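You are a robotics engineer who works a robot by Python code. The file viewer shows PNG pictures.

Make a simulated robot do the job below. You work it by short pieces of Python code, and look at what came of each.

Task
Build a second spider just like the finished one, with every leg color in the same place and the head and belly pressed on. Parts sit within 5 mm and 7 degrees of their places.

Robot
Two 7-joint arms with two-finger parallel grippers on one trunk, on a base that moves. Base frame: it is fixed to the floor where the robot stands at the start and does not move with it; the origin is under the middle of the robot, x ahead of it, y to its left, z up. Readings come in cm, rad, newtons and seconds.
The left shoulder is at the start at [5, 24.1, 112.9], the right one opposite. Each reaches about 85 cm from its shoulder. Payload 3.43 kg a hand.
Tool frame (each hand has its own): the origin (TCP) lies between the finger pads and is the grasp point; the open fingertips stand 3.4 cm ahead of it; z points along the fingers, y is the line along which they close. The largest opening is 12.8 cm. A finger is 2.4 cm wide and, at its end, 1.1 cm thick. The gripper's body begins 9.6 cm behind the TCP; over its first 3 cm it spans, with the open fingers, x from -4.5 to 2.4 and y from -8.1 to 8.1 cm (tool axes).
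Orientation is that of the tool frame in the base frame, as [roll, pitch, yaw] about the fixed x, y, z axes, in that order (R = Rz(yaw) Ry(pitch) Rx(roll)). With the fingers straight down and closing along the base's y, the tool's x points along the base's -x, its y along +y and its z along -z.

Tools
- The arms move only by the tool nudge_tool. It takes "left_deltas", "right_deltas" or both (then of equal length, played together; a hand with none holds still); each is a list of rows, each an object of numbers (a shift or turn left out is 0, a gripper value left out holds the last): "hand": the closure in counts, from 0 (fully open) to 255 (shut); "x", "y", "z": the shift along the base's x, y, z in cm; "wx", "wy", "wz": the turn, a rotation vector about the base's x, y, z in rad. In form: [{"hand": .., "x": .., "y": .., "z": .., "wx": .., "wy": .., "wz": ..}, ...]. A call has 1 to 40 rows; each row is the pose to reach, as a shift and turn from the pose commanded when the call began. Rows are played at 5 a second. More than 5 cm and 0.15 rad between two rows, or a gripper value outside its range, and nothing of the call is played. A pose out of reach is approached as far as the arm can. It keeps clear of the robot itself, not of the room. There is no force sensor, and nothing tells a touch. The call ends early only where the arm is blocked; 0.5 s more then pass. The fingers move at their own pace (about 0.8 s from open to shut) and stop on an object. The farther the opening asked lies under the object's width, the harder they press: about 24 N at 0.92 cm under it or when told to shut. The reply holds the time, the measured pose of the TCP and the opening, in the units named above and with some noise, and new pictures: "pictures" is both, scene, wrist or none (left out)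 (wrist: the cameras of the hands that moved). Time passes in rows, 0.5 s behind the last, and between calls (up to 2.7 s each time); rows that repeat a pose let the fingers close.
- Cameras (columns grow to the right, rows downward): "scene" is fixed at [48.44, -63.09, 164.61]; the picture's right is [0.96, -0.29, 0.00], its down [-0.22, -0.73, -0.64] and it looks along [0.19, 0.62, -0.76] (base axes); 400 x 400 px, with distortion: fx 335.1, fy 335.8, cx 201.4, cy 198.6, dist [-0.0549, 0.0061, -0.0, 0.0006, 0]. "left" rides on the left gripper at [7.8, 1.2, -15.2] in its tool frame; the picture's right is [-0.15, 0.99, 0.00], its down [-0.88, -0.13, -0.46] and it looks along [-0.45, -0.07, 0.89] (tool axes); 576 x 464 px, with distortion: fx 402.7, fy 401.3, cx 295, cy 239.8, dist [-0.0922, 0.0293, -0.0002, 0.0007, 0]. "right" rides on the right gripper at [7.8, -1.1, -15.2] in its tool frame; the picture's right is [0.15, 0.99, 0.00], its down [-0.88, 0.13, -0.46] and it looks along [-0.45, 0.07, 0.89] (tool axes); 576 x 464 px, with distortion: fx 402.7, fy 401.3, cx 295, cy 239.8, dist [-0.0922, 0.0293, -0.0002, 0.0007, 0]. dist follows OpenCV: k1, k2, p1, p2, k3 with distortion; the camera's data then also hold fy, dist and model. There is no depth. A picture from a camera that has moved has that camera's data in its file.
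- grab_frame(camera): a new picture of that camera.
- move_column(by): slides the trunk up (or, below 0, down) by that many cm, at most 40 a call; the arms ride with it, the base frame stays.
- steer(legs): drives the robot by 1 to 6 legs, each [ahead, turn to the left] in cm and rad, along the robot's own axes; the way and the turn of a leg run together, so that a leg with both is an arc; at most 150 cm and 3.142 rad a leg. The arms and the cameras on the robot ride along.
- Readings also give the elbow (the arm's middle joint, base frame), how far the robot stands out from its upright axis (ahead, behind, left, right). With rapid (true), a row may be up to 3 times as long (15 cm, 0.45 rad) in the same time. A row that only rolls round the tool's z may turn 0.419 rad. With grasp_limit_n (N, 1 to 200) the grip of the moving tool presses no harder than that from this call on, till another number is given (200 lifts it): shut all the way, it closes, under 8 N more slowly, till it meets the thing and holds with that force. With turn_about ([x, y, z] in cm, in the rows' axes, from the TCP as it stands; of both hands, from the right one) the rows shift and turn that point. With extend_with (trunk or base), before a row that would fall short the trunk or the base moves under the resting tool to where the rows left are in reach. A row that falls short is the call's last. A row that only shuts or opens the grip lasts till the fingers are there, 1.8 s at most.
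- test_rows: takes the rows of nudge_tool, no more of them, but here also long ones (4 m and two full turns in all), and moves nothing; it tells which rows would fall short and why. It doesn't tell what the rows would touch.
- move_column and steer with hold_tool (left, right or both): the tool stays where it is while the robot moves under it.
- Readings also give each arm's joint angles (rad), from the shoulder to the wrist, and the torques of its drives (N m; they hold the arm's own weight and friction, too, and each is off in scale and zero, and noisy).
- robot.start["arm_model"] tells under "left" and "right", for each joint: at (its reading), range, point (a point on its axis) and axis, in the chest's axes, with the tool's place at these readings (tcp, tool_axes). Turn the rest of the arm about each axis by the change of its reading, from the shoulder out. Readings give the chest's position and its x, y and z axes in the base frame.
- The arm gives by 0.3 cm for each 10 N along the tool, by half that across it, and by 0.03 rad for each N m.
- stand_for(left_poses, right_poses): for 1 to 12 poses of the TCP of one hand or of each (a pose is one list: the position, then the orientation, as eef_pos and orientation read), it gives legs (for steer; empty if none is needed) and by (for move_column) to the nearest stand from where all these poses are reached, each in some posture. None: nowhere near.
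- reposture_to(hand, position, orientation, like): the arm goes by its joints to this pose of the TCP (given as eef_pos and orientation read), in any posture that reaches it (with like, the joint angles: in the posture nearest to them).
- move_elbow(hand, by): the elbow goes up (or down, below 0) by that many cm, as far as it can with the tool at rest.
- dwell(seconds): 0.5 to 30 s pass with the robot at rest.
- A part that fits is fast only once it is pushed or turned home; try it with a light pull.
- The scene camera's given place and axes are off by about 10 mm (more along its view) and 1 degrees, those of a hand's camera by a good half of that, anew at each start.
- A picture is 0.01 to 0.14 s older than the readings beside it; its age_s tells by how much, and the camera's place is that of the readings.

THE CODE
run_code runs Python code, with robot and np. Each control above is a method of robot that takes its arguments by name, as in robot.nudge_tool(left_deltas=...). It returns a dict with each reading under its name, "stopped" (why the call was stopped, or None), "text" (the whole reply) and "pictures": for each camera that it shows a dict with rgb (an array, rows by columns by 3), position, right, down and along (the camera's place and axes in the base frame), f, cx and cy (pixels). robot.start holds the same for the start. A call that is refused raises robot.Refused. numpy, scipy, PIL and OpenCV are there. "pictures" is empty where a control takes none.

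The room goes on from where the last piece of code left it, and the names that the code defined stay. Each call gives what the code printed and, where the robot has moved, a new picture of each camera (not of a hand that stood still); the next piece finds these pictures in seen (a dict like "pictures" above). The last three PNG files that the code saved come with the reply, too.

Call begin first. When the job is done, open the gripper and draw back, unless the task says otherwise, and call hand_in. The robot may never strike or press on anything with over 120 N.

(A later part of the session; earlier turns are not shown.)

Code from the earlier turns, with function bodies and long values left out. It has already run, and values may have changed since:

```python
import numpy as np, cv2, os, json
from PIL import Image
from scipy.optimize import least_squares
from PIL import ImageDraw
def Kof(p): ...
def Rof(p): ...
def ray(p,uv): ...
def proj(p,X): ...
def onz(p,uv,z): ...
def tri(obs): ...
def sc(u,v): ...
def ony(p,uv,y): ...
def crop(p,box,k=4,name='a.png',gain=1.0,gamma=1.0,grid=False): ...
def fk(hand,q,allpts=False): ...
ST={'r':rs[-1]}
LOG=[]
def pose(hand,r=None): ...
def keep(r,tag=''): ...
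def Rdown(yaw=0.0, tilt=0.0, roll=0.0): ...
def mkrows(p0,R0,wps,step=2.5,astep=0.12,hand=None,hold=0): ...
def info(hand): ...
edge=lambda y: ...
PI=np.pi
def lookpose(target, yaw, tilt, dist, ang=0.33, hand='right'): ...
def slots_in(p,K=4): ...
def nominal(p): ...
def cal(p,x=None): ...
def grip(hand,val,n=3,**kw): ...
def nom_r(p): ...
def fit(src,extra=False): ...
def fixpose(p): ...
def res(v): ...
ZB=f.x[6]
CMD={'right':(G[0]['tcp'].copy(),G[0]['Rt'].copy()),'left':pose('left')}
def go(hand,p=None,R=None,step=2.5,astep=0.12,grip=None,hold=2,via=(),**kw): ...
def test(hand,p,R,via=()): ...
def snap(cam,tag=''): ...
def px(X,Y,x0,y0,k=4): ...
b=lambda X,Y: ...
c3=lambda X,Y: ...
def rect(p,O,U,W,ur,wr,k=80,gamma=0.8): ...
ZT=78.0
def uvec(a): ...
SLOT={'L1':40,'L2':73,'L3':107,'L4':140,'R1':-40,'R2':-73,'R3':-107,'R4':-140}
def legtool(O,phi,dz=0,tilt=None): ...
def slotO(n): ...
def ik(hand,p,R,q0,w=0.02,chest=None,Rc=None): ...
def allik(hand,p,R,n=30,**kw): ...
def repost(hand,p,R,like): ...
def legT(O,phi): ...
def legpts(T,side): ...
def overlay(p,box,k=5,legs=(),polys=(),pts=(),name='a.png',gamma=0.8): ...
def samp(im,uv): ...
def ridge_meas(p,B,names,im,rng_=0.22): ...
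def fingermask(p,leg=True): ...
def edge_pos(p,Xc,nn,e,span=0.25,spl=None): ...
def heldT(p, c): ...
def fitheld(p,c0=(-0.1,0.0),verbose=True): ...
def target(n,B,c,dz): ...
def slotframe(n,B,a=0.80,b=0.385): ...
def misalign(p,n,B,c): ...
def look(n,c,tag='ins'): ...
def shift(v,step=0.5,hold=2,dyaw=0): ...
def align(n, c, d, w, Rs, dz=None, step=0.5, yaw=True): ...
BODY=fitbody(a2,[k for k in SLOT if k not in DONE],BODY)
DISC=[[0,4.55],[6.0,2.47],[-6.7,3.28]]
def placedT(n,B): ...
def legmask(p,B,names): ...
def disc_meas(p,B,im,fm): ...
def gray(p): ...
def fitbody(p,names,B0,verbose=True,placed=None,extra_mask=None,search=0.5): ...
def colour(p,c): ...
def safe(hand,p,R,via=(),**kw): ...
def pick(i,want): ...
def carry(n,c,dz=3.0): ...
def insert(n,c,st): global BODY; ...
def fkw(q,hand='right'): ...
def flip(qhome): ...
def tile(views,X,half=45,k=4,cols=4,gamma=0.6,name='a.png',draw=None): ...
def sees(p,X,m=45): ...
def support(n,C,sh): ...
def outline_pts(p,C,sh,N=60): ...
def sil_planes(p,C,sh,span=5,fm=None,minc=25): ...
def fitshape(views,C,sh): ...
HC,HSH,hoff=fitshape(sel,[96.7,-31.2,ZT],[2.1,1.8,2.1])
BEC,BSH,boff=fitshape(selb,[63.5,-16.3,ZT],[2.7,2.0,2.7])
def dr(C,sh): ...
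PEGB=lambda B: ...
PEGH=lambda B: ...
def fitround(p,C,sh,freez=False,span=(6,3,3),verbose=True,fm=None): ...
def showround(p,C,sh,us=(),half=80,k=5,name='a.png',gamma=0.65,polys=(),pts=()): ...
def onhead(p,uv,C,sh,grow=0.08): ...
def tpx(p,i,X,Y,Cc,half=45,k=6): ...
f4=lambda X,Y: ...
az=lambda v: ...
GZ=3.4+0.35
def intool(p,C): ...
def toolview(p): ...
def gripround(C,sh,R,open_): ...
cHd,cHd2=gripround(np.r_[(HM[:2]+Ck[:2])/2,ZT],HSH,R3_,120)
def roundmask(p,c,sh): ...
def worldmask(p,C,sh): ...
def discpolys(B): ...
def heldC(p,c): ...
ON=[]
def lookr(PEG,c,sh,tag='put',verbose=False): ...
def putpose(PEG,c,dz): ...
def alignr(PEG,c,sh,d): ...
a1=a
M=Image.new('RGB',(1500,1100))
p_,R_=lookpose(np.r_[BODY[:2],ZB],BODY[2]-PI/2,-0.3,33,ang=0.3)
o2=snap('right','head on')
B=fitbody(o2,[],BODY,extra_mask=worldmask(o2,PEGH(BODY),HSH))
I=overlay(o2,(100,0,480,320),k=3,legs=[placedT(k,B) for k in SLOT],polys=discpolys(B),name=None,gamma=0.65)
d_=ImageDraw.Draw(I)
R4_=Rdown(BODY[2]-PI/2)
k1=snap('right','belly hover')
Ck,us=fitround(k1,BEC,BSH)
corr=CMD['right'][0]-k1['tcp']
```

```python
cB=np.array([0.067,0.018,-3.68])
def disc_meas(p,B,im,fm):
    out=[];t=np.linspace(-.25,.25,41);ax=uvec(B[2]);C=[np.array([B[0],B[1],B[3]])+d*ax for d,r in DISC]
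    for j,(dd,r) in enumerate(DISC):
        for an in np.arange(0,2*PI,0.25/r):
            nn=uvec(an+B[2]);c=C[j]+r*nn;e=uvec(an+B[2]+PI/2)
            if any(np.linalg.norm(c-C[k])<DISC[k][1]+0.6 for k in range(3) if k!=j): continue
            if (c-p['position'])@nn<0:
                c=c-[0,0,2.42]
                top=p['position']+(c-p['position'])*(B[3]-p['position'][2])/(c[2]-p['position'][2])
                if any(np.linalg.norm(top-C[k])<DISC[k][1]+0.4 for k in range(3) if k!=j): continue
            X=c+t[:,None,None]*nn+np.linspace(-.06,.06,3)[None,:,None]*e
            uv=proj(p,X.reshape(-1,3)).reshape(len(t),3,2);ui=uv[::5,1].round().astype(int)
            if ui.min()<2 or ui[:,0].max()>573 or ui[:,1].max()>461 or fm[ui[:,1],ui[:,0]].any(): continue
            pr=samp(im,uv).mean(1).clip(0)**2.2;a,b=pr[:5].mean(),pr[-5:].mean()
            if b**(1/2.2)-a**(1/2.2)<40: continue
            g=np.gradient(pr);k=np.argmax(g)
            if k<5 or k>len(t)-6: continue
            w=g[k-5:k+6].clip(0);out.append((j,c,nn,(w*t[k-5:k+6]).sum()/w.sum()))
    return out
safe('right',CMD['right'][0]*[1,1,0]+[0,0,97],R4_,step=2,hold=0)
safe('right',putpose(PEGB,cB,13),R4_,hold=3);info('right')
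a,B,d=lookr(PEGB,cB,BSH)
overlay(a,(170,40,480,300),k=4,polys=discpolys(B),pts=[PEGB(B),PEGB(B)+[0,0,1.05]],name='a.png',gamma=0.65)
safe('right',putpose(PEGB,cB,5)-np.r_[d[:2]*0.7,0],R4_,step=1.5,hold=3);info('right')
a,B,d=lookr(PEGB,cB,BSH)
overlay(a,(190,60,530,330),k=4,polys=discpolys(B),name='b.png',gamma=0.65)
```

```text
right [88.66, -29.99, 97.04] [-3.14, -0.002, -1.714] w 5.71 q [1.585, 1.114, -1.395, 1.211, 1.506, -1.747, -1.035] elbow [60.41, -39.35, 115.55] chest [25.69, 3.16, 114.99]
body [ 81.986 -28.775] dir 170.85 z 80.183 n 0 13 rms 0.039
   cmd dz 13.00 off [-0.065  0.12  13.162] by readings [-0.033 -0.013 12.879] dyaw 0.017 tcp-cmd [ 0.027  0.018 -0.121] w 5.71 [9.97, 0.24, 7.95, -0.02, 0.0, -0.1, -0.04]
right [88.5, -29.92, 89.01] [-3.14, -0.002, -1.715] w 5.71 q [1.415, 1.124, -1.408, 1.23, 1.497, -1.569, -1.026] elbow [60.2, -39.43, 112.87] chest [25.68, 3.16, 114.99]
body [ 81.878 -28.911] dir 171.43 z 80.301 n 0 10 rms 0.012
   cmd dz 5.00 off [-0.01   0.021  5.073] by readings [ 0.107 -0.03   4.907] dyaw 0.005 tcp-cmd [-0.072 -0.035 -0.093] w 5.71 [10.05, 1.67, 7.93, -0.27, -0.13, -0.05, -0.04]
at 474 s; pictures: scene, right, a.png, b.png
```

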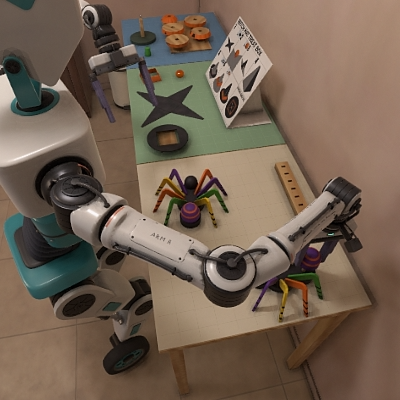

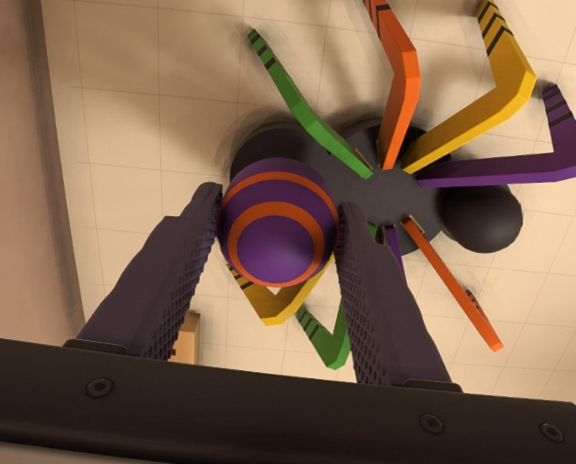

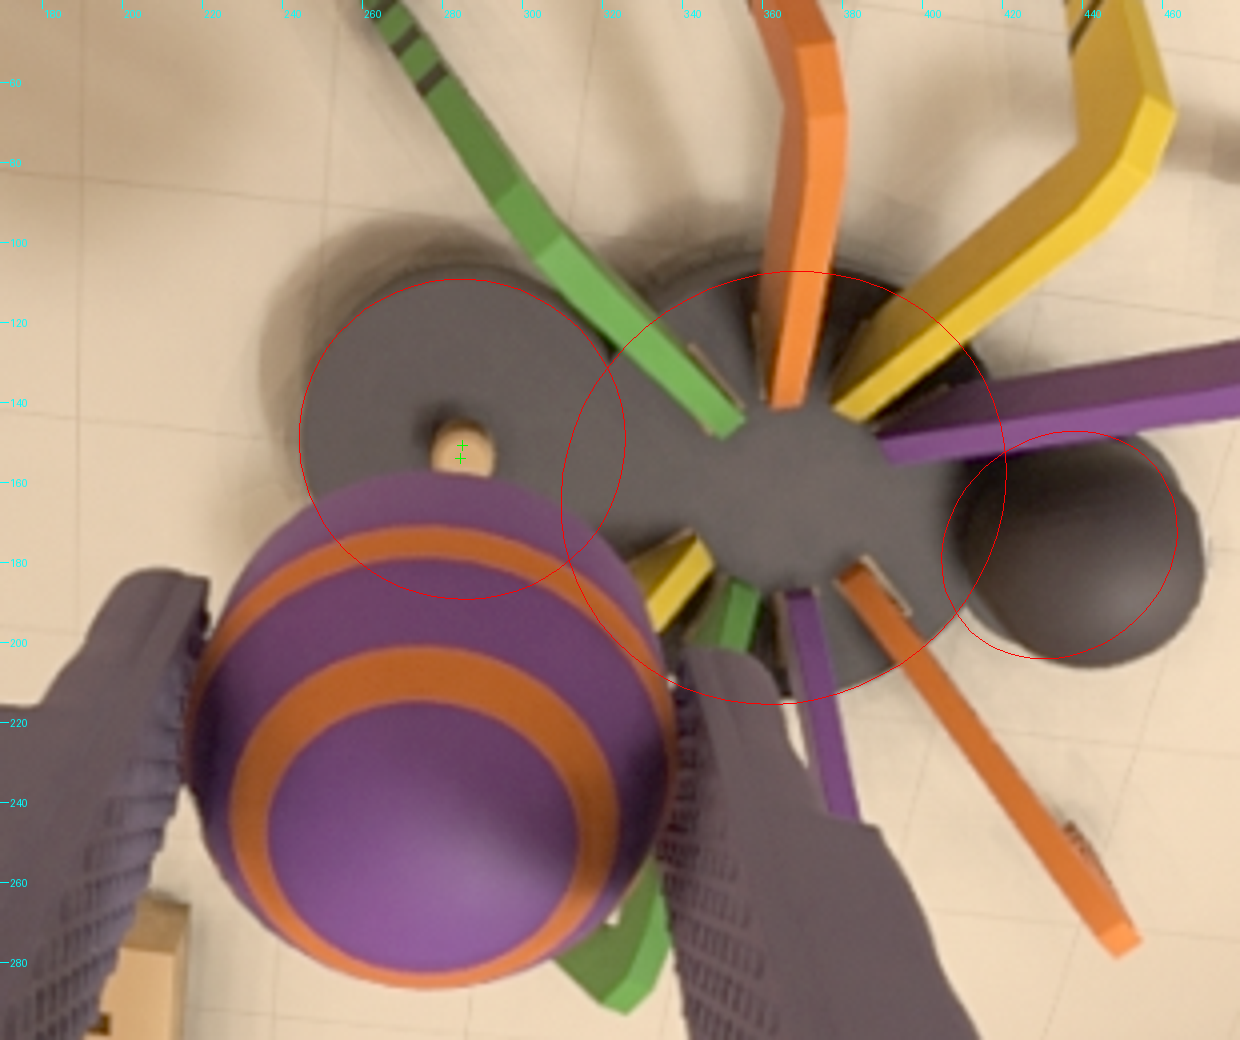

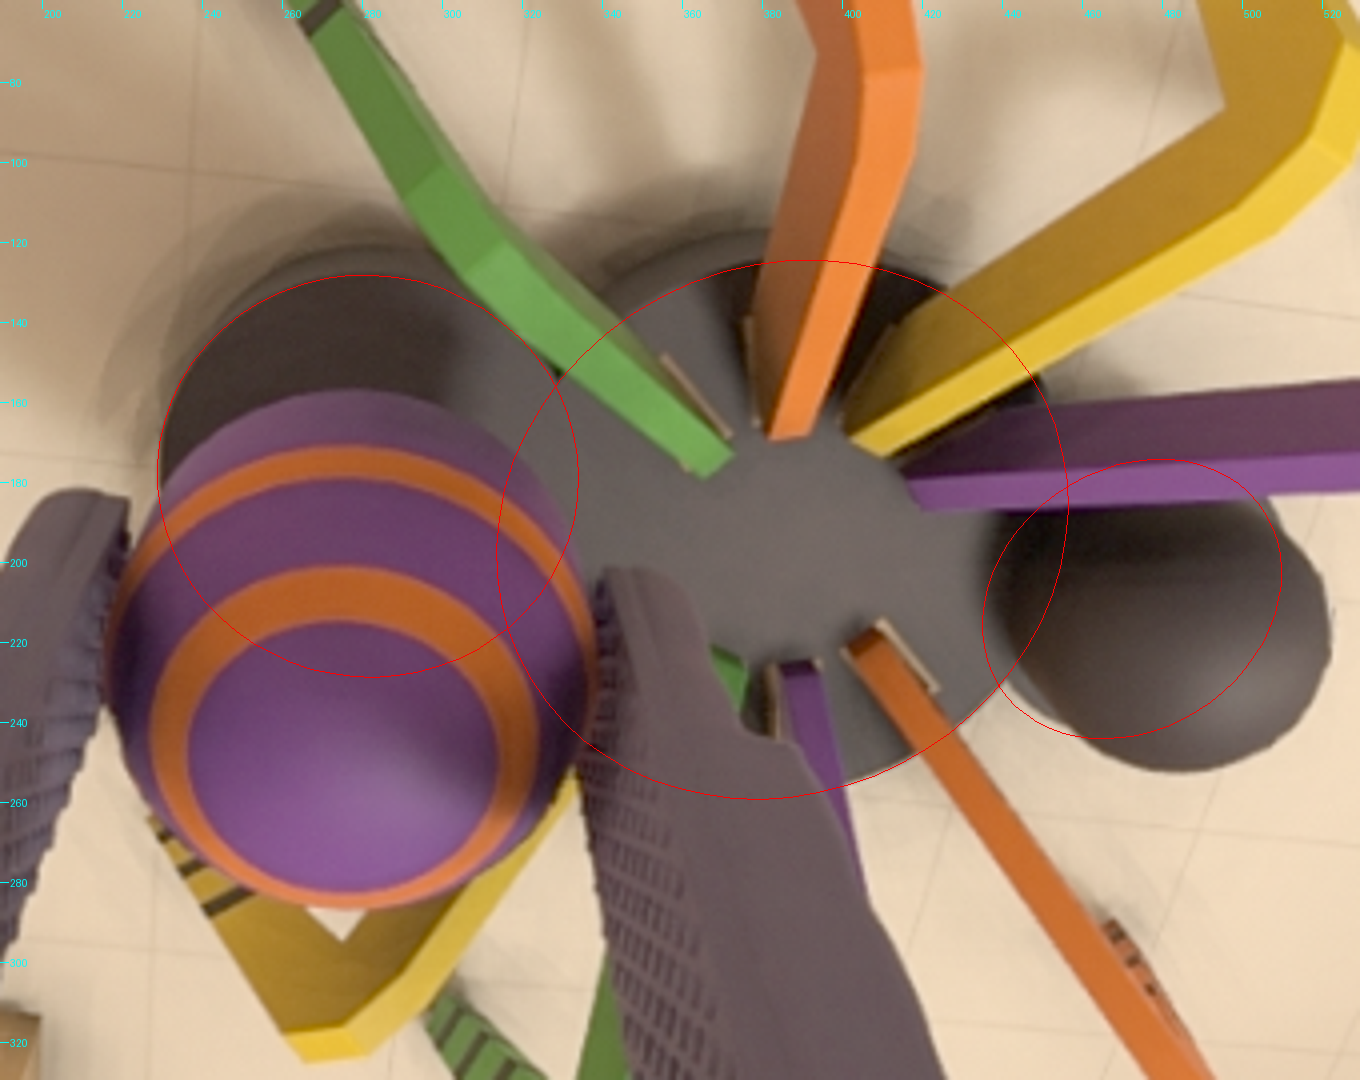

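```python
shift([0.02,0,-3.5],step=0.7,hold=3);a,B,d=lookr(PEGB,cB,BSH)
dr_=heldC(a,cB)-PEGB(BODY);dm=(d+dr_)/2;print('mean off',dm)
if np.abs(dm[:2]).max()>0.07: shift([-0.8*dm[0],-0.8*dm[1],0]);a,B,d=lookr(PEGB,cB,BSH)
base=np.mean([(p['tcp']-p['cmd'][0])[2] for p in LOG[-4:]]);print('base lag',base)
for tz in (1.1,0.8,0.5,0.2):
    shift([0,0,ZB+tz-cB[2]-CMD['right'][0][2]],step=0.15);a,B,d=lookr(PEGB,cB,BSH)
    if a['tcp'][2]-CMD['right'][0][2]-base>0.3: break
overlay(a,(190,90,530,330),k=4,polys=discpolys(B),name='b.png',gamma=0.65)
```

```text
body [ 82.245 -28.972] dir 177.12 z 80.506 n 0 7 rms 0.007
   cmd dz 1.50 off [0.295 0.542 1.338] by readings [ 0.004 -0.143  1.378] dyaw -0.093 tcp-cmd [ 0.011  0.061 -0.122] w 5.71 [10.38, 3.42, 7.84, 0.27, -0.09, -0.01, -0.07]
mean off [-0.159 -0.192  1.358]
body [ 82.267 -29.07 ] dir 182.63 z 80.745 n 0 5 rms 0.012
   cmd dz 1.50 off [0.361 1.001 1.145] by readings [-0.043 -0.197  1.423] dyaw -0.190 tcp-cmd [-0.083 -0.036 -0.077] w 5.71 [10.21, 3.29, 7.71, 0.56, -0.1, 0.06, -0.05]
base lag -0.10323139280511384
body [ 82.146 -28.851] dir 176.85 z 80.534 n 0 5 rms 0.010
   cmd dz 1.10 off [0.193 0.492 1.095] by readings [ 0.01  -0.277  1.162] dyaw -0.089 tcp-cmd [-0.117  0.041  0.062] w 5.71 [9.2, 3.69, 6.7, 0.57, -0.21, -0.09, -0.03]
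  off target right [-0.092  0.023  0.343] [-0.002 -0.003 -0.004]
body [ 81.793 -28.939] dir 173.59 z 80.393 n 0 4 rms 0.003
   cmd dz 0.80 off [-0.167 -0.009  1.233] by readings [ 0.025 -0.279  1.158] dyaw -0.033 tcp-cmd [-0.122  0.044  0.359] w 5.71 [7.38, 1.92, 4.83, -0.18, -0.15, 0.11, -0.02]
at 479 s; pictures: scene, right, b.png
```

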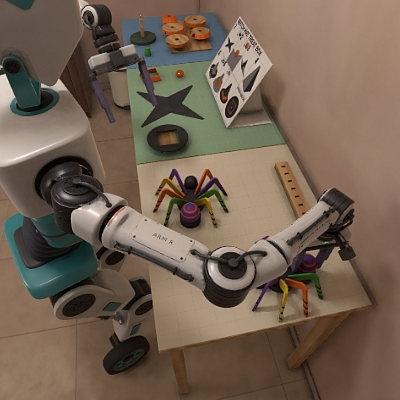

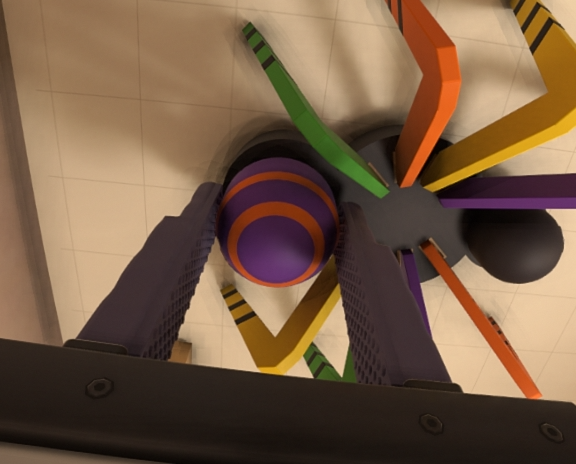

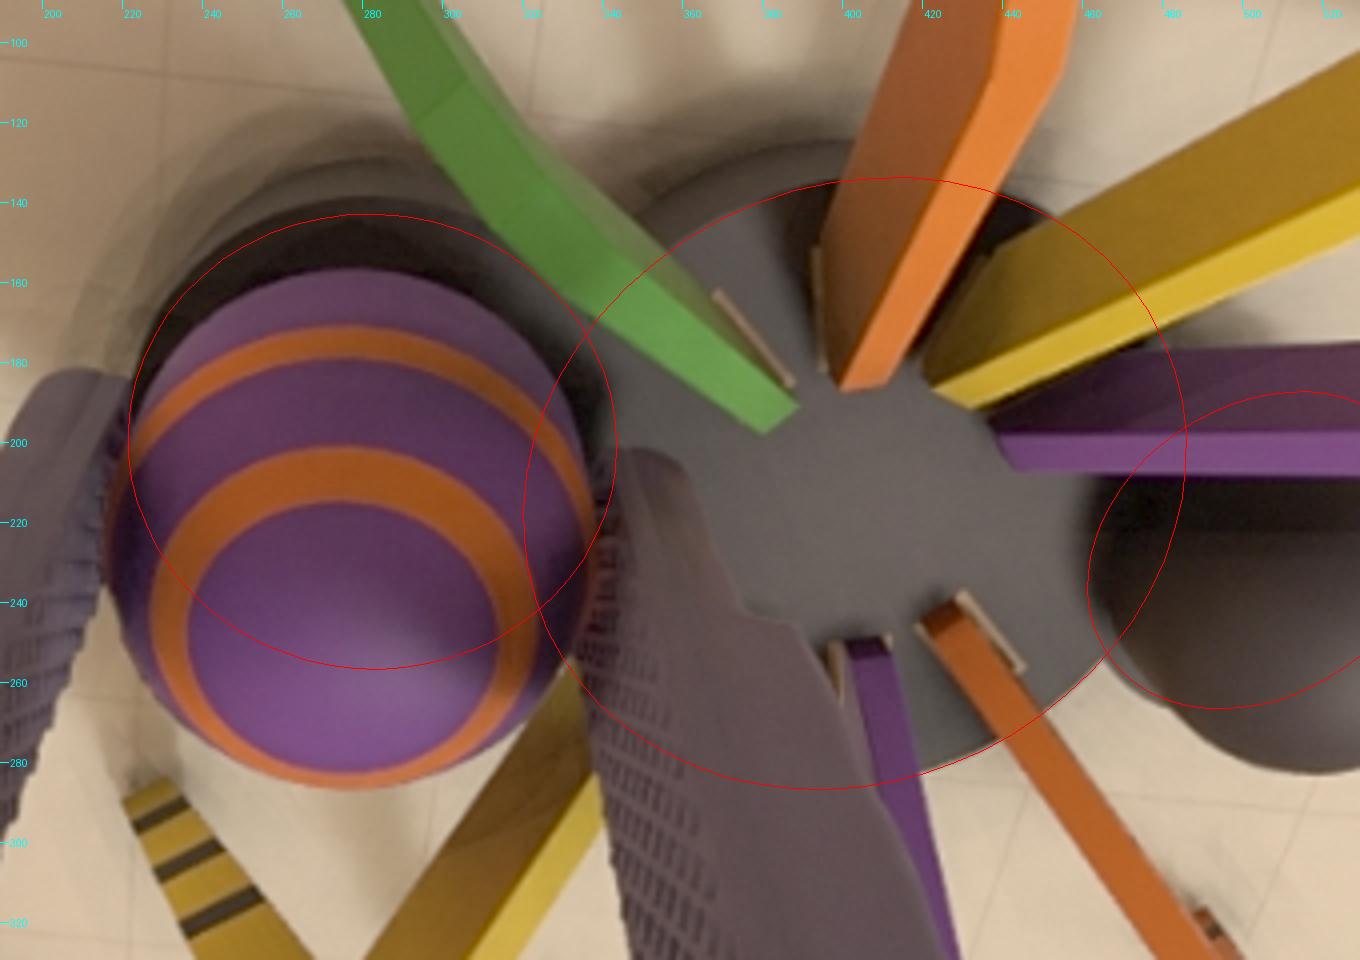

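```python
shift([0,0,0.85],step=0.25,hold=3)
def fitrim(p,C,r,fm,zt=None):
    im=gray(p);C=np.array(C,float);pts=[]
    for span in (0.32,0.18,0.15):
        t=np.linspace(-span,span,41);A=[];y=[];pts=[]
        for an in np.radians(np.arange(-75,110,4)):
            nn=uvec(BODY[2]+PI+np.radians(0)-an);c=C+r*nn;e=np.array([-nn[1],nn[0],0])
            X=c+t[:,None,None]*nn+np.linspace(-.08,.08,3)[None,:,None]*e
            uv=proj(p,X.reshape(-1,3)).reshape(len(t),3,2);ui=uv[::5,1].round().astype(int)
            if fm[ui[:,1],ui[:,0]].any(): continue
            pr=samp(im,uv).mean(1).clip(1);g=np.gradient(np.log(pr));k=np.argmax(g)
            if k<4 or k>len(t)-5 or np.log(pr[k+4]/pr[k-4])<0.15: continue
            w=g[k-4:k+5].clip(0);dd=(w*t[k-4:k+5]).sum()/w.sum();A.append(nn[:2]);y.append(dd);pts.append(c+dd*nn)
        A=np.array(A);y=np.array(y);f=least_squares(lambda x:A@x-y,np.zeros(2),loss='soft_l1',f_scale=0.015);C[:2]+=f.x
    print('rim',C,'n',len(y),'rms %.3f'%np.sqrt((f.fun**2).mean()));return C,pts
def lookb():
    a=snap('right','belly');fm=roundmask(a,cB,BSH)|fingermask(a)|legmask(a,BODY,['L4'])
    C,pts=fitrim(a,PEGB(BODY),DISC[2][1]-0.02,fm);d=heldC(a,cB)-C
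    print('   cmd dz %.2f'%(CMD['right'][0][2]+cB[2]-ZB),'off',d,'by readings',heldC(a,cB)-PEGB(BODY),'tcp-cmd',a['tcp']-CMD['right'][0],ST['r']['right_joint torques'])
    return a,C,d,pts
a,C,d,pts=lookb();fitround(toolview(a),cB,BSH,span=(3,3))
an=np.linspace(0,2*PI,60)
overlay(a,(200,110,360,300),k=6,polys=[C+3.28*np.c_[np.cos(an),np.sin(an),0*an]],pts=pts[::2],name='b.png',gamma=0.55)
```

```text
rim [ 88.541 -29.898  80.467] n 21 rms 0.006
   cmd dz 1.65 off [0.216 0.167 1.636] by readings [0.14  0.246 1.636] tcp-cmd [ 0.017  0.008 -0.014] [10.05, 2.74, 7.87, 0.09, -0.12, 0.03, -0.08]
round [ 0.079  0.017 -3.68 ] n 32 rms 0.012
at 481 s; pictures: scene, right, b.png
```

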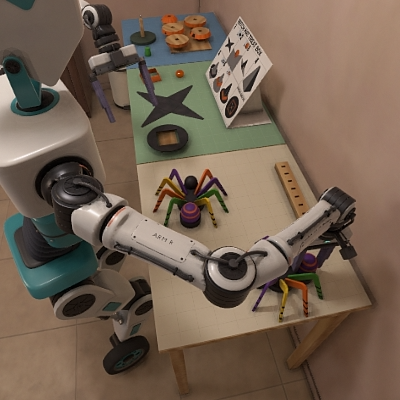

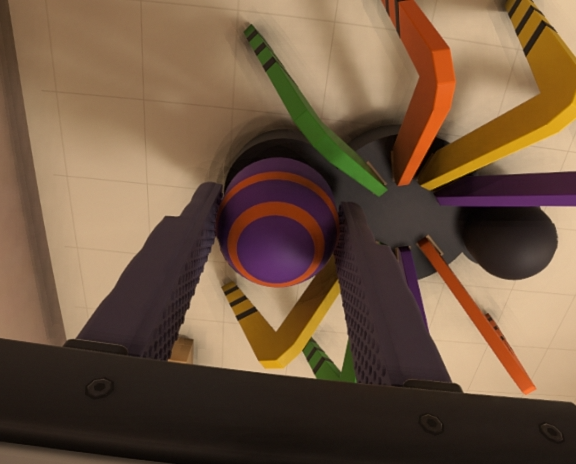

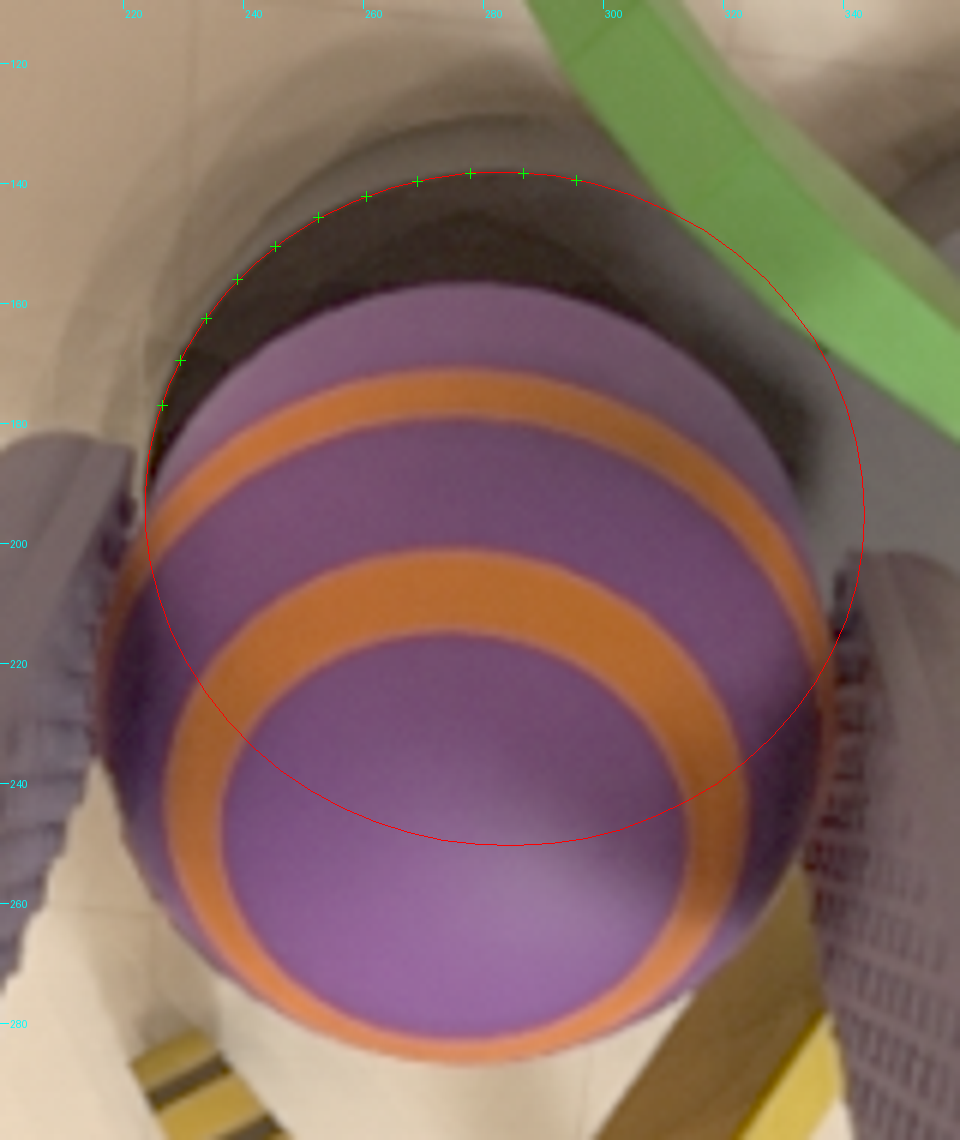

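```python
shift([-d[0],-d[1]-0.02,-0.15],step=0.1,hold=3);a,C,d,pts=lookb()
for k in range(3):
    if np.abs(d[:2]).max()<0.05: break
    shift([-0.7*d[0],-0.7*d[1],0]);a,C,d,pts=lookb()
for tz in (1.1,0.8,0.5,0.2):
    shift([0,0,ZB+tz-cB[2]-CMD['right'][0][2]],step=0.15);a,C,d,pts=lookb()
    if a['tcp'][2]-CMD['right'][0][2]>0.22: break
overlay(a,(200,110,360,300),k=5,polys=[C+3.28*np.c_[np.cos(an),np.sin(an),0*an]],pts=pts[::2],name='b.png',gamma=0.55)
```

```text
rim [ 88.492 -29.931  80.467] n 18 rms 0.006
   cmd dz 1.50 off [0.054 0.033 1.403] by readings [-0.071  0.079  1.403] tcp-cmd [ 0.023  0.029 -0.097] [10.38, 2.86, 7.84, 0.05, -0.07, 0.0, -0.04]
rim [ 88.586 -29.873  80.467] n 19 rms 0.005
   cmd dz 1.50 off [-0.057  0.017  1.537] by readings [-0.089  0.122  1.537] tcp-cmd [0.044 0.095 0.037] [9.92, 2.91, 7.79, -0.02, -0.07, -0.01, -0.06]
rim [ 88.599 -29.87   80.467] n 19 rms 0.007
   cmd dz 1.50 off [-0.061  0.024  1.536] by readings [-0.079  0.131  1.536] tcp-cmd [0.013 0.117 0.037] [10.08, 2.6, 7.83, 0.16, -0.1, -0.03, -0.06]
rim [ 88.547 -29.833  80.467] n 18 rms 0.006
   cmd dz 1.50 off [ 0.028 -0.061  1.412] by readings [-0.042  0.083  1.412] tcp-cmd [ 0.006  0.083 -0.088] [9.91, 2.97, 7.8, 0.45, -0.13, 0.03, -0.05]
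rim [ 88.488 -29.934  80.467] n 16 rms 0.006
   cmd dz 1.10 off [ 0.013 -0.072  1.019] by readings [-0.117 -0.028  1.019] tcp-cmd [-0.062 -0.027 -0.081] [9.78, 3.18, 7.54, 0.16, -0.15, 0.02, -0.03]
rim [ 88.657 -29.857  80.467] n 18 rms 0.007
   cmd dz 0.80 off [ 0.017 -0.057  0.719] by readings [0.056 0.064 0.719] tcp-cmd [ 0.106  0.062 -0.081] [10.04, 2.91, 7.8, 0.49, -0.24, -0.03, -0.02]
rim [ 88.491 -29.951  80.467] n 15 rms 0.009
   cmd dz 0.50 off [ 0.029 -0.069  0.467] by readings [-0.097 -0.042  0.467] tcp-cmd [-0.046 -0.041 -0.033] [9.98, 2.89, 7.81, 0.25, -0.18, -0.04, -0.04]
rim [ 88.47  -29.895  80.467] n 15 rms 0.006
   cmd dz 0.20 off [ 0.021 -0.048  0.106] by readings [-0.126  0.035  0.106] tcp-cmd [-0.071  0.037 -0.094] [9.71, 1.79, 8.02, -0.29, -0.18, 0.11, -0.06]
at 488 s; pictures: scene, right, b.png
```

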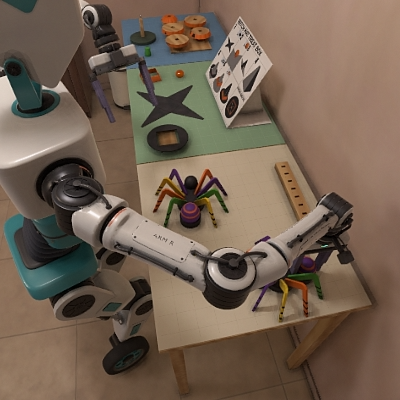

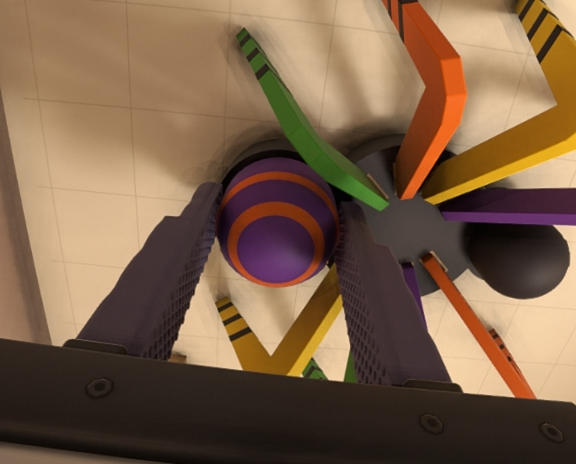

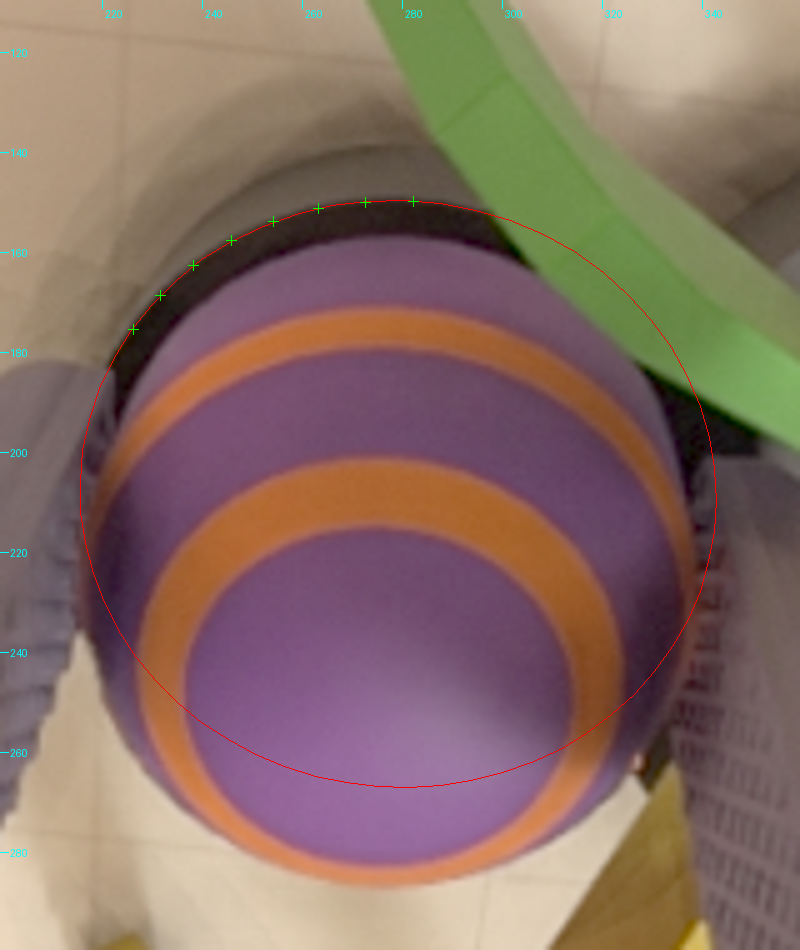

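```python
for i in range(4):
    shift([0,0,-0.22],step=0.11,hold=3);a,C,d,pts=lookb()
    if a['tcp'][2]-CMD['right'][0][2]>0.55: break
ap=a;lag=a['tcp'][2]-CMD['right'][0][2]+0.04
shift([0,0,lag],step=0.2);a,C,d,pts=lookb();a0=a
shift([0,0,0.18],step=0.1);a,C,d,pts=lookb()
shift([0,0,0.18],step=0.1);a,C,d,pts=lookb();a1=a
M=Image.new('RGB',(1500,1100))
for i,h in enumerate((ap,a0,a1)):
    M.paste(crop(h,(215,120,315,230),5,None,gamma=0.55,grid=True),(500*i,0));M.paste(crop(h,(370,170,470,280),5,None,gamma=0.55,grid=True),(500*i,550))
M.save('a.png')
```

```text
rim [ 88.583 -29.869  80.467] n 16 rms 0.008
   cmd dz -0.02 off [ 0.019 -0.011 -0.   ] by readings [-0.015  0.097 -0.   ] tcp-cmd [0.036 0.094 0.02 ] [8.91, 4.06, 6.95, -0.77, -0.47, -0.11, -0.12]
rim [ 88.58  -29.896  80.467] n 16 rms 0.008
   cmd dz -0.24 off [ 0.022 -0.007 -0.004] by readings [-0.015  0.074 -0.004] tcp-cmd [0.036 0.071 0.236] [7.66, 3.46, 5.27, -0.68, -0.58, -0.14, -0.04]
  off target right [-0.01   0.161  0.383] [ 0.001 -0.002 -0.004]
rim [ 88.587 -29.892  80.467] n 16 rms 0.008
   cmd dz -0.46 off [ 0.019 -0.012 -0.003] by readings [-0.012  0.074 -0.003] tcp-cmd [0.039 0.069 0.457] [6.63, 3.07, 4.18, -0.51, -0.53, 0.19, -0.07]
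  off target right [-0.01   0.161  0.603] [ 0.    -0.005 -0.004]
rim [ 88.583 -29.909  80.467] n 16 rms 0.007
   cmd dz -0.68 off [ 0.021 -0.007 -0.022] by readings [-0.013  0.062 -0.022] tcp-cmd [0.029 0.056 0.658] [5.84, 2.75, 3.3, -0.38, -0.57, 0.44, -0.07]
Traceback (most recent call last):
  File "code77", line 6, in <module>
    shift([0,0,lag],step=0.2);a,C,d,pts=lookb();a0=a
                                        ~~~~~^^
  File "code75", line 19, in lookb
    C,pts=fitrim(a,PEGB(BODY),DISC[2][1]-0.02,fm);d=heldC(a,cB)-C
          ~~~~~~^^^^^^^^^^^^^^^^^^^^^^^^^^^^^^^^^
  File "code75", line 15, in fitrim
    A=np.array(A);y=np.array(y);f=least_squares(lambda x:A@x-y,np.zeros(2),loss='soft_l1',f_scale=0.015);C[:2]+=f.x
                                  ~~~~~~~~~~~~~^^^^^^^^^^^^^^^^^^^^^^^^^^^^^^^^^^^^^^^^^^^^^^^^^^^^^^^^^
  File "code75", line 15, in <lambda>
    A=np.array(A);y=np.array(y);f=least_squares(lambda x:A@x-y,np.zeros(2),loss='soft_l1',f_scale=0.015);C[:2]+=f.x
                                                         ~^~
ValueError: matmul: Input operand 1 has a mismatch in its core dimension 0, with gufunc signature (n?,k),(k,m?)->(n?,m?) (size 2 is different from 0)
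at 494 s; pictures: scene
```

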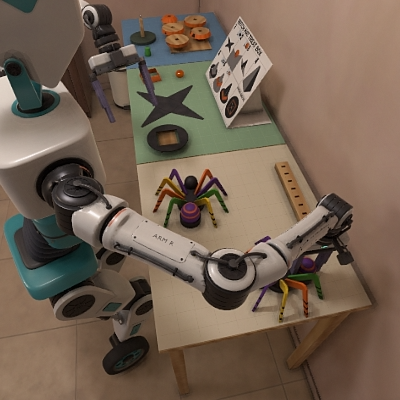

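```python
def st_():
    a=snap('right','belly');print('cmd dz %.2f'%(CMD['right'][0][2]+cB[2]-ZB),'tcp-cmd',a['tcp']-CMD['right'][0],a['w'],ST['r']['right_joint torques']);return a
a0=st_()
shift([0,0,0.17],step=0.1);st_()
shift([0,0,0.17],step=0.1);a1=st_()
M=Image.new('RGB',(1500,1100))
for i,h in enumerate((ap,a0,a1)):
    M.paste(crop(h,(215,120,315,230),5,None,gamma=0.55,grid=True),(500*i,0));M.paste(crop(h,(370,170,470,280),5,None,gamma=0.55,grid=True),(500*i,550))
M.save('a.png')
```

```text
cmd dz 0.02 tcp-cmd [-0.032 -0.041 -0.174] 5.71 [9.73, 3.08, 7.31, -0.82, -0.46, -0.29, -0.11]
  off target right [-0.08   0.041 -0.375] [-0.001 -0.001 -0.006]
cmd dz 0.19 tcp-cmd [-0.034 -0.055 -0.34 ] 5.71 [10.67, 2.54, 8.37, -0.19, -0.37, -0.12, -0.09]
cmd dz 0.36 tcp-cmd [ 0.03  -0.09  -0.313] 5.71 [11.45, 2.74, 9.14, -0.1, 0.09, -0.28, -0.03]
at 496 s; pictures: scene, a.png
```

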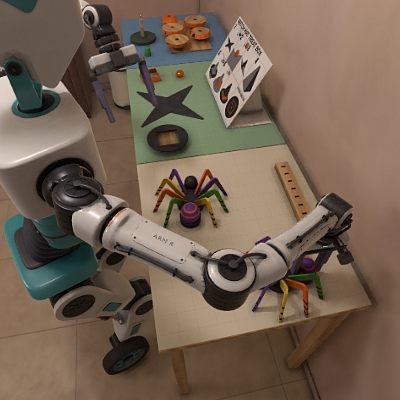

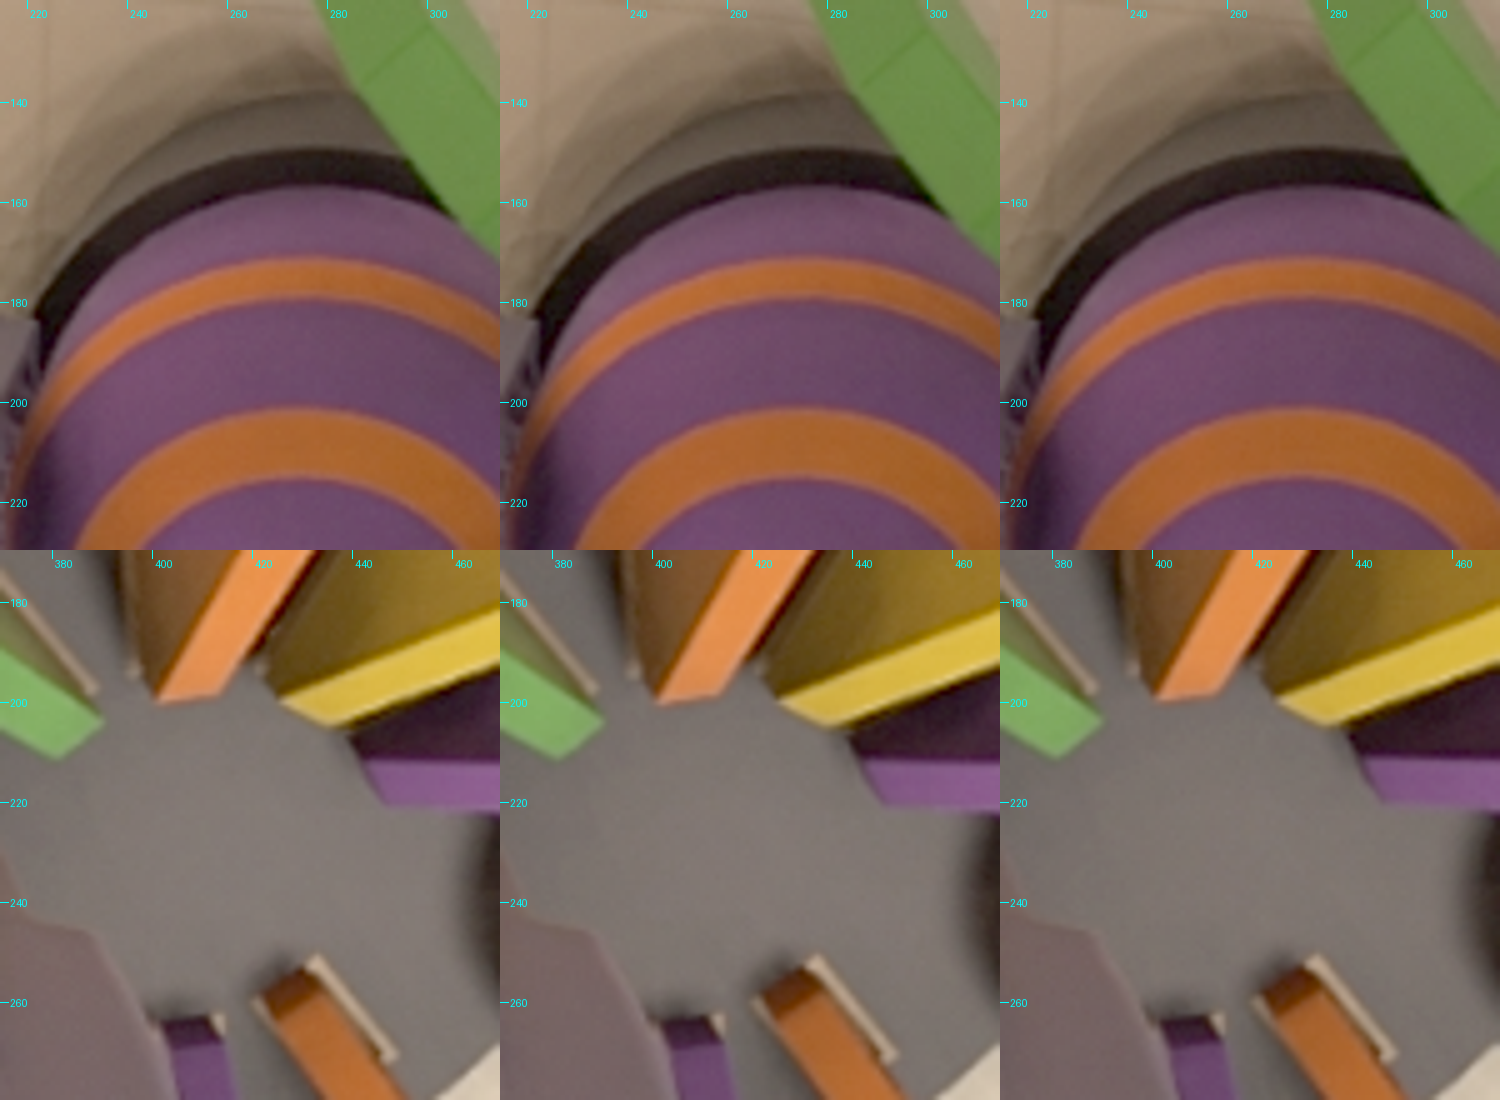

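```python
shift([0,0,-0.45],step=0.1);st_()
shift([0,0,-0.45],step=0.11,hold=3);st_()
shift([0,0,0.42],step=0.2);st_()
grip('right',129,4);info('right')
shift([0,0,5],step=1.0,hold=0);shift([0,0,8],step=2.0)
ON.append((PEGB,BSH))
grip('right',0,3)
p_,R_=lookpose(np.r_[BODY[:2],ZB],BODY[2]-PI/2,-0.2,33,ang=0.3);safe('right',p_,R_,hold=3);info('right')
def full(o,name,box=(100,0,480,320),k=3):
    B=fitbody(o,[],BODY,extra_mask=worldmask(o,PEGH(BODY),HSH)|worldmask(o,PEGB(BODY),BSH),search=0.3)
    I=overlay(o,box,k=k,legs=[placedT(k_,B) for k_ in SLOT],polys=discpolys(B),name=None,gamma=0.65)
    d_=ImageDraw.Draw(I)
    for pg_,s_ in ON:
        for u in outline_pts(o,pg_(B),s_,300)[0]: d_.point(tuple((u-box[:2]+.5)*k),fill='yellow')
    I.save(name);return B
o3=snap('right','all on');B=full(o3,'a.png')
```

```text
cmd dz -0.09 tcp-cmd [ 0.005 -0.058 -0.009] 5.71 [9.39, 2.47, 7.1, 0.31, 0.03, 0.22, -0.02]
  off target right [-0.05   0.031  0.455] [ 0.001 -0.004 -0.004]
cmd dz -0.54 tcp-cmd [ 0.009 -0.054  0.435] 5.71 [6.56, 1.16, 4.22, 0.5, 0.09, 0.82, -0.01]
cmd dz -0.12 tcp-cmd [ 0.007 -0.054  0.015] 5.71 [8.68, 1.53, 6.5, 0.07, -0.01, 0.25, -0.02]
right [88.56, -30.06, 83.87] [-3.138, 0.002, -1.715] w 6.32 q [1.358, 1.114, -1.48, 1.204, 1.517, -1.443, -1.037] elbow [60.33, -39.18, 111.35] chest [25.86, 3.3, 114.49]
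right [82.16, -27.54, 96.79] [3.14, -0.197, -1.715] w 12.8 q [1.569, 1.178, -1.41, 1.59, 1.44, -1.878, -0.747] elbow [58.94, -40.65, 115.03] chest [25.82, 3.27, 114.76]
body [ 81.963 -29.066] dir 171.90 z 80.508 n 0 20 rms 0.007
at 508 s; pictures: scene, right, a.png
```

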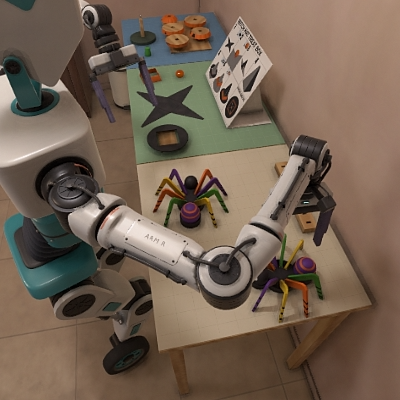

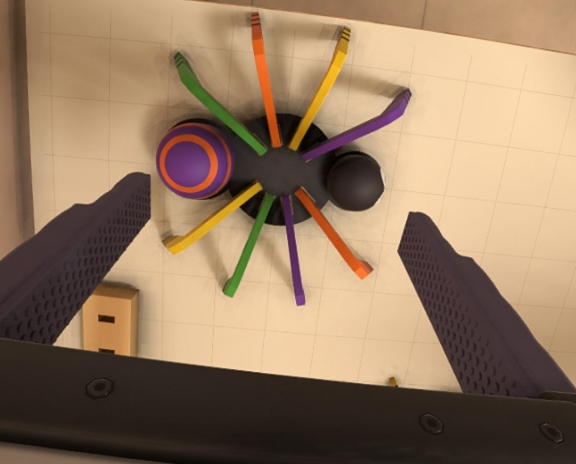

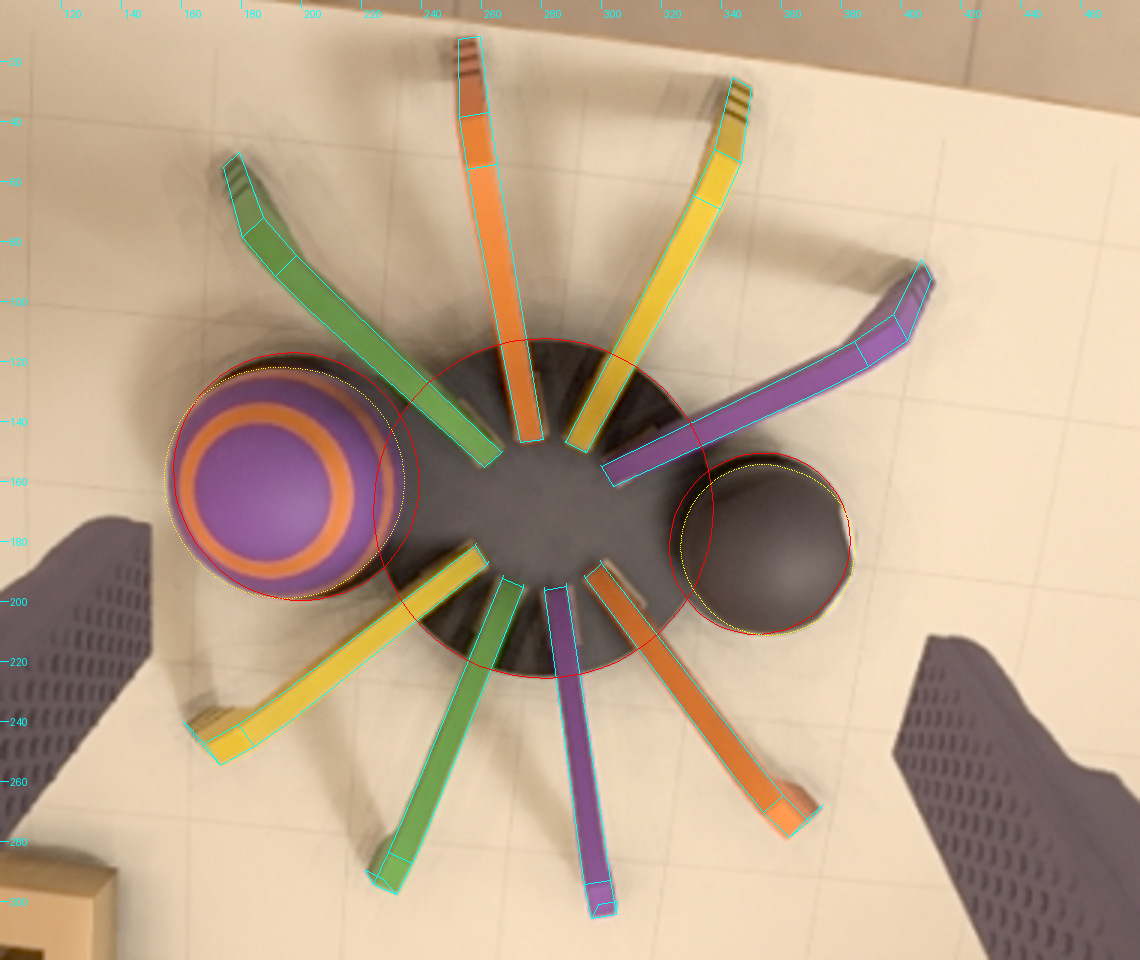

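```python
BODY[:3]=B[:3]
p_,R_=lookpose(np.r_[BODY[:2],ZB]+2*uvec(BODY[2]),BODY[2]-PI,0.35,34,ang=0.33);print(p_)
safe('right',p_,R_,hold=3);info('right')
o4=snap('right','front');B4=full(o4,'a.png',box=(110,40,460,330),k=4)
crop(o4,(240,90,330,180),8,'b.png',gamma=0.6,grid=True)
```

```text
[ 71.231 -27.54   95.301]
right [71.14, -27.46, 95.18] [3.138, 0.35, 3.0] w 12.8 q [1.527, 1.756, -1.408, 2.367, 1.358, -1.471, 1.058] elbow [43.29, -48.75, 114.85] chest [25.81, 3.29, 114.4]
body [ 81.822 -29.134] dir 172.00 z 80.513 n 0 47 rms 0.007
at 512 s; pictures: scene, right, a.png, b.png
```

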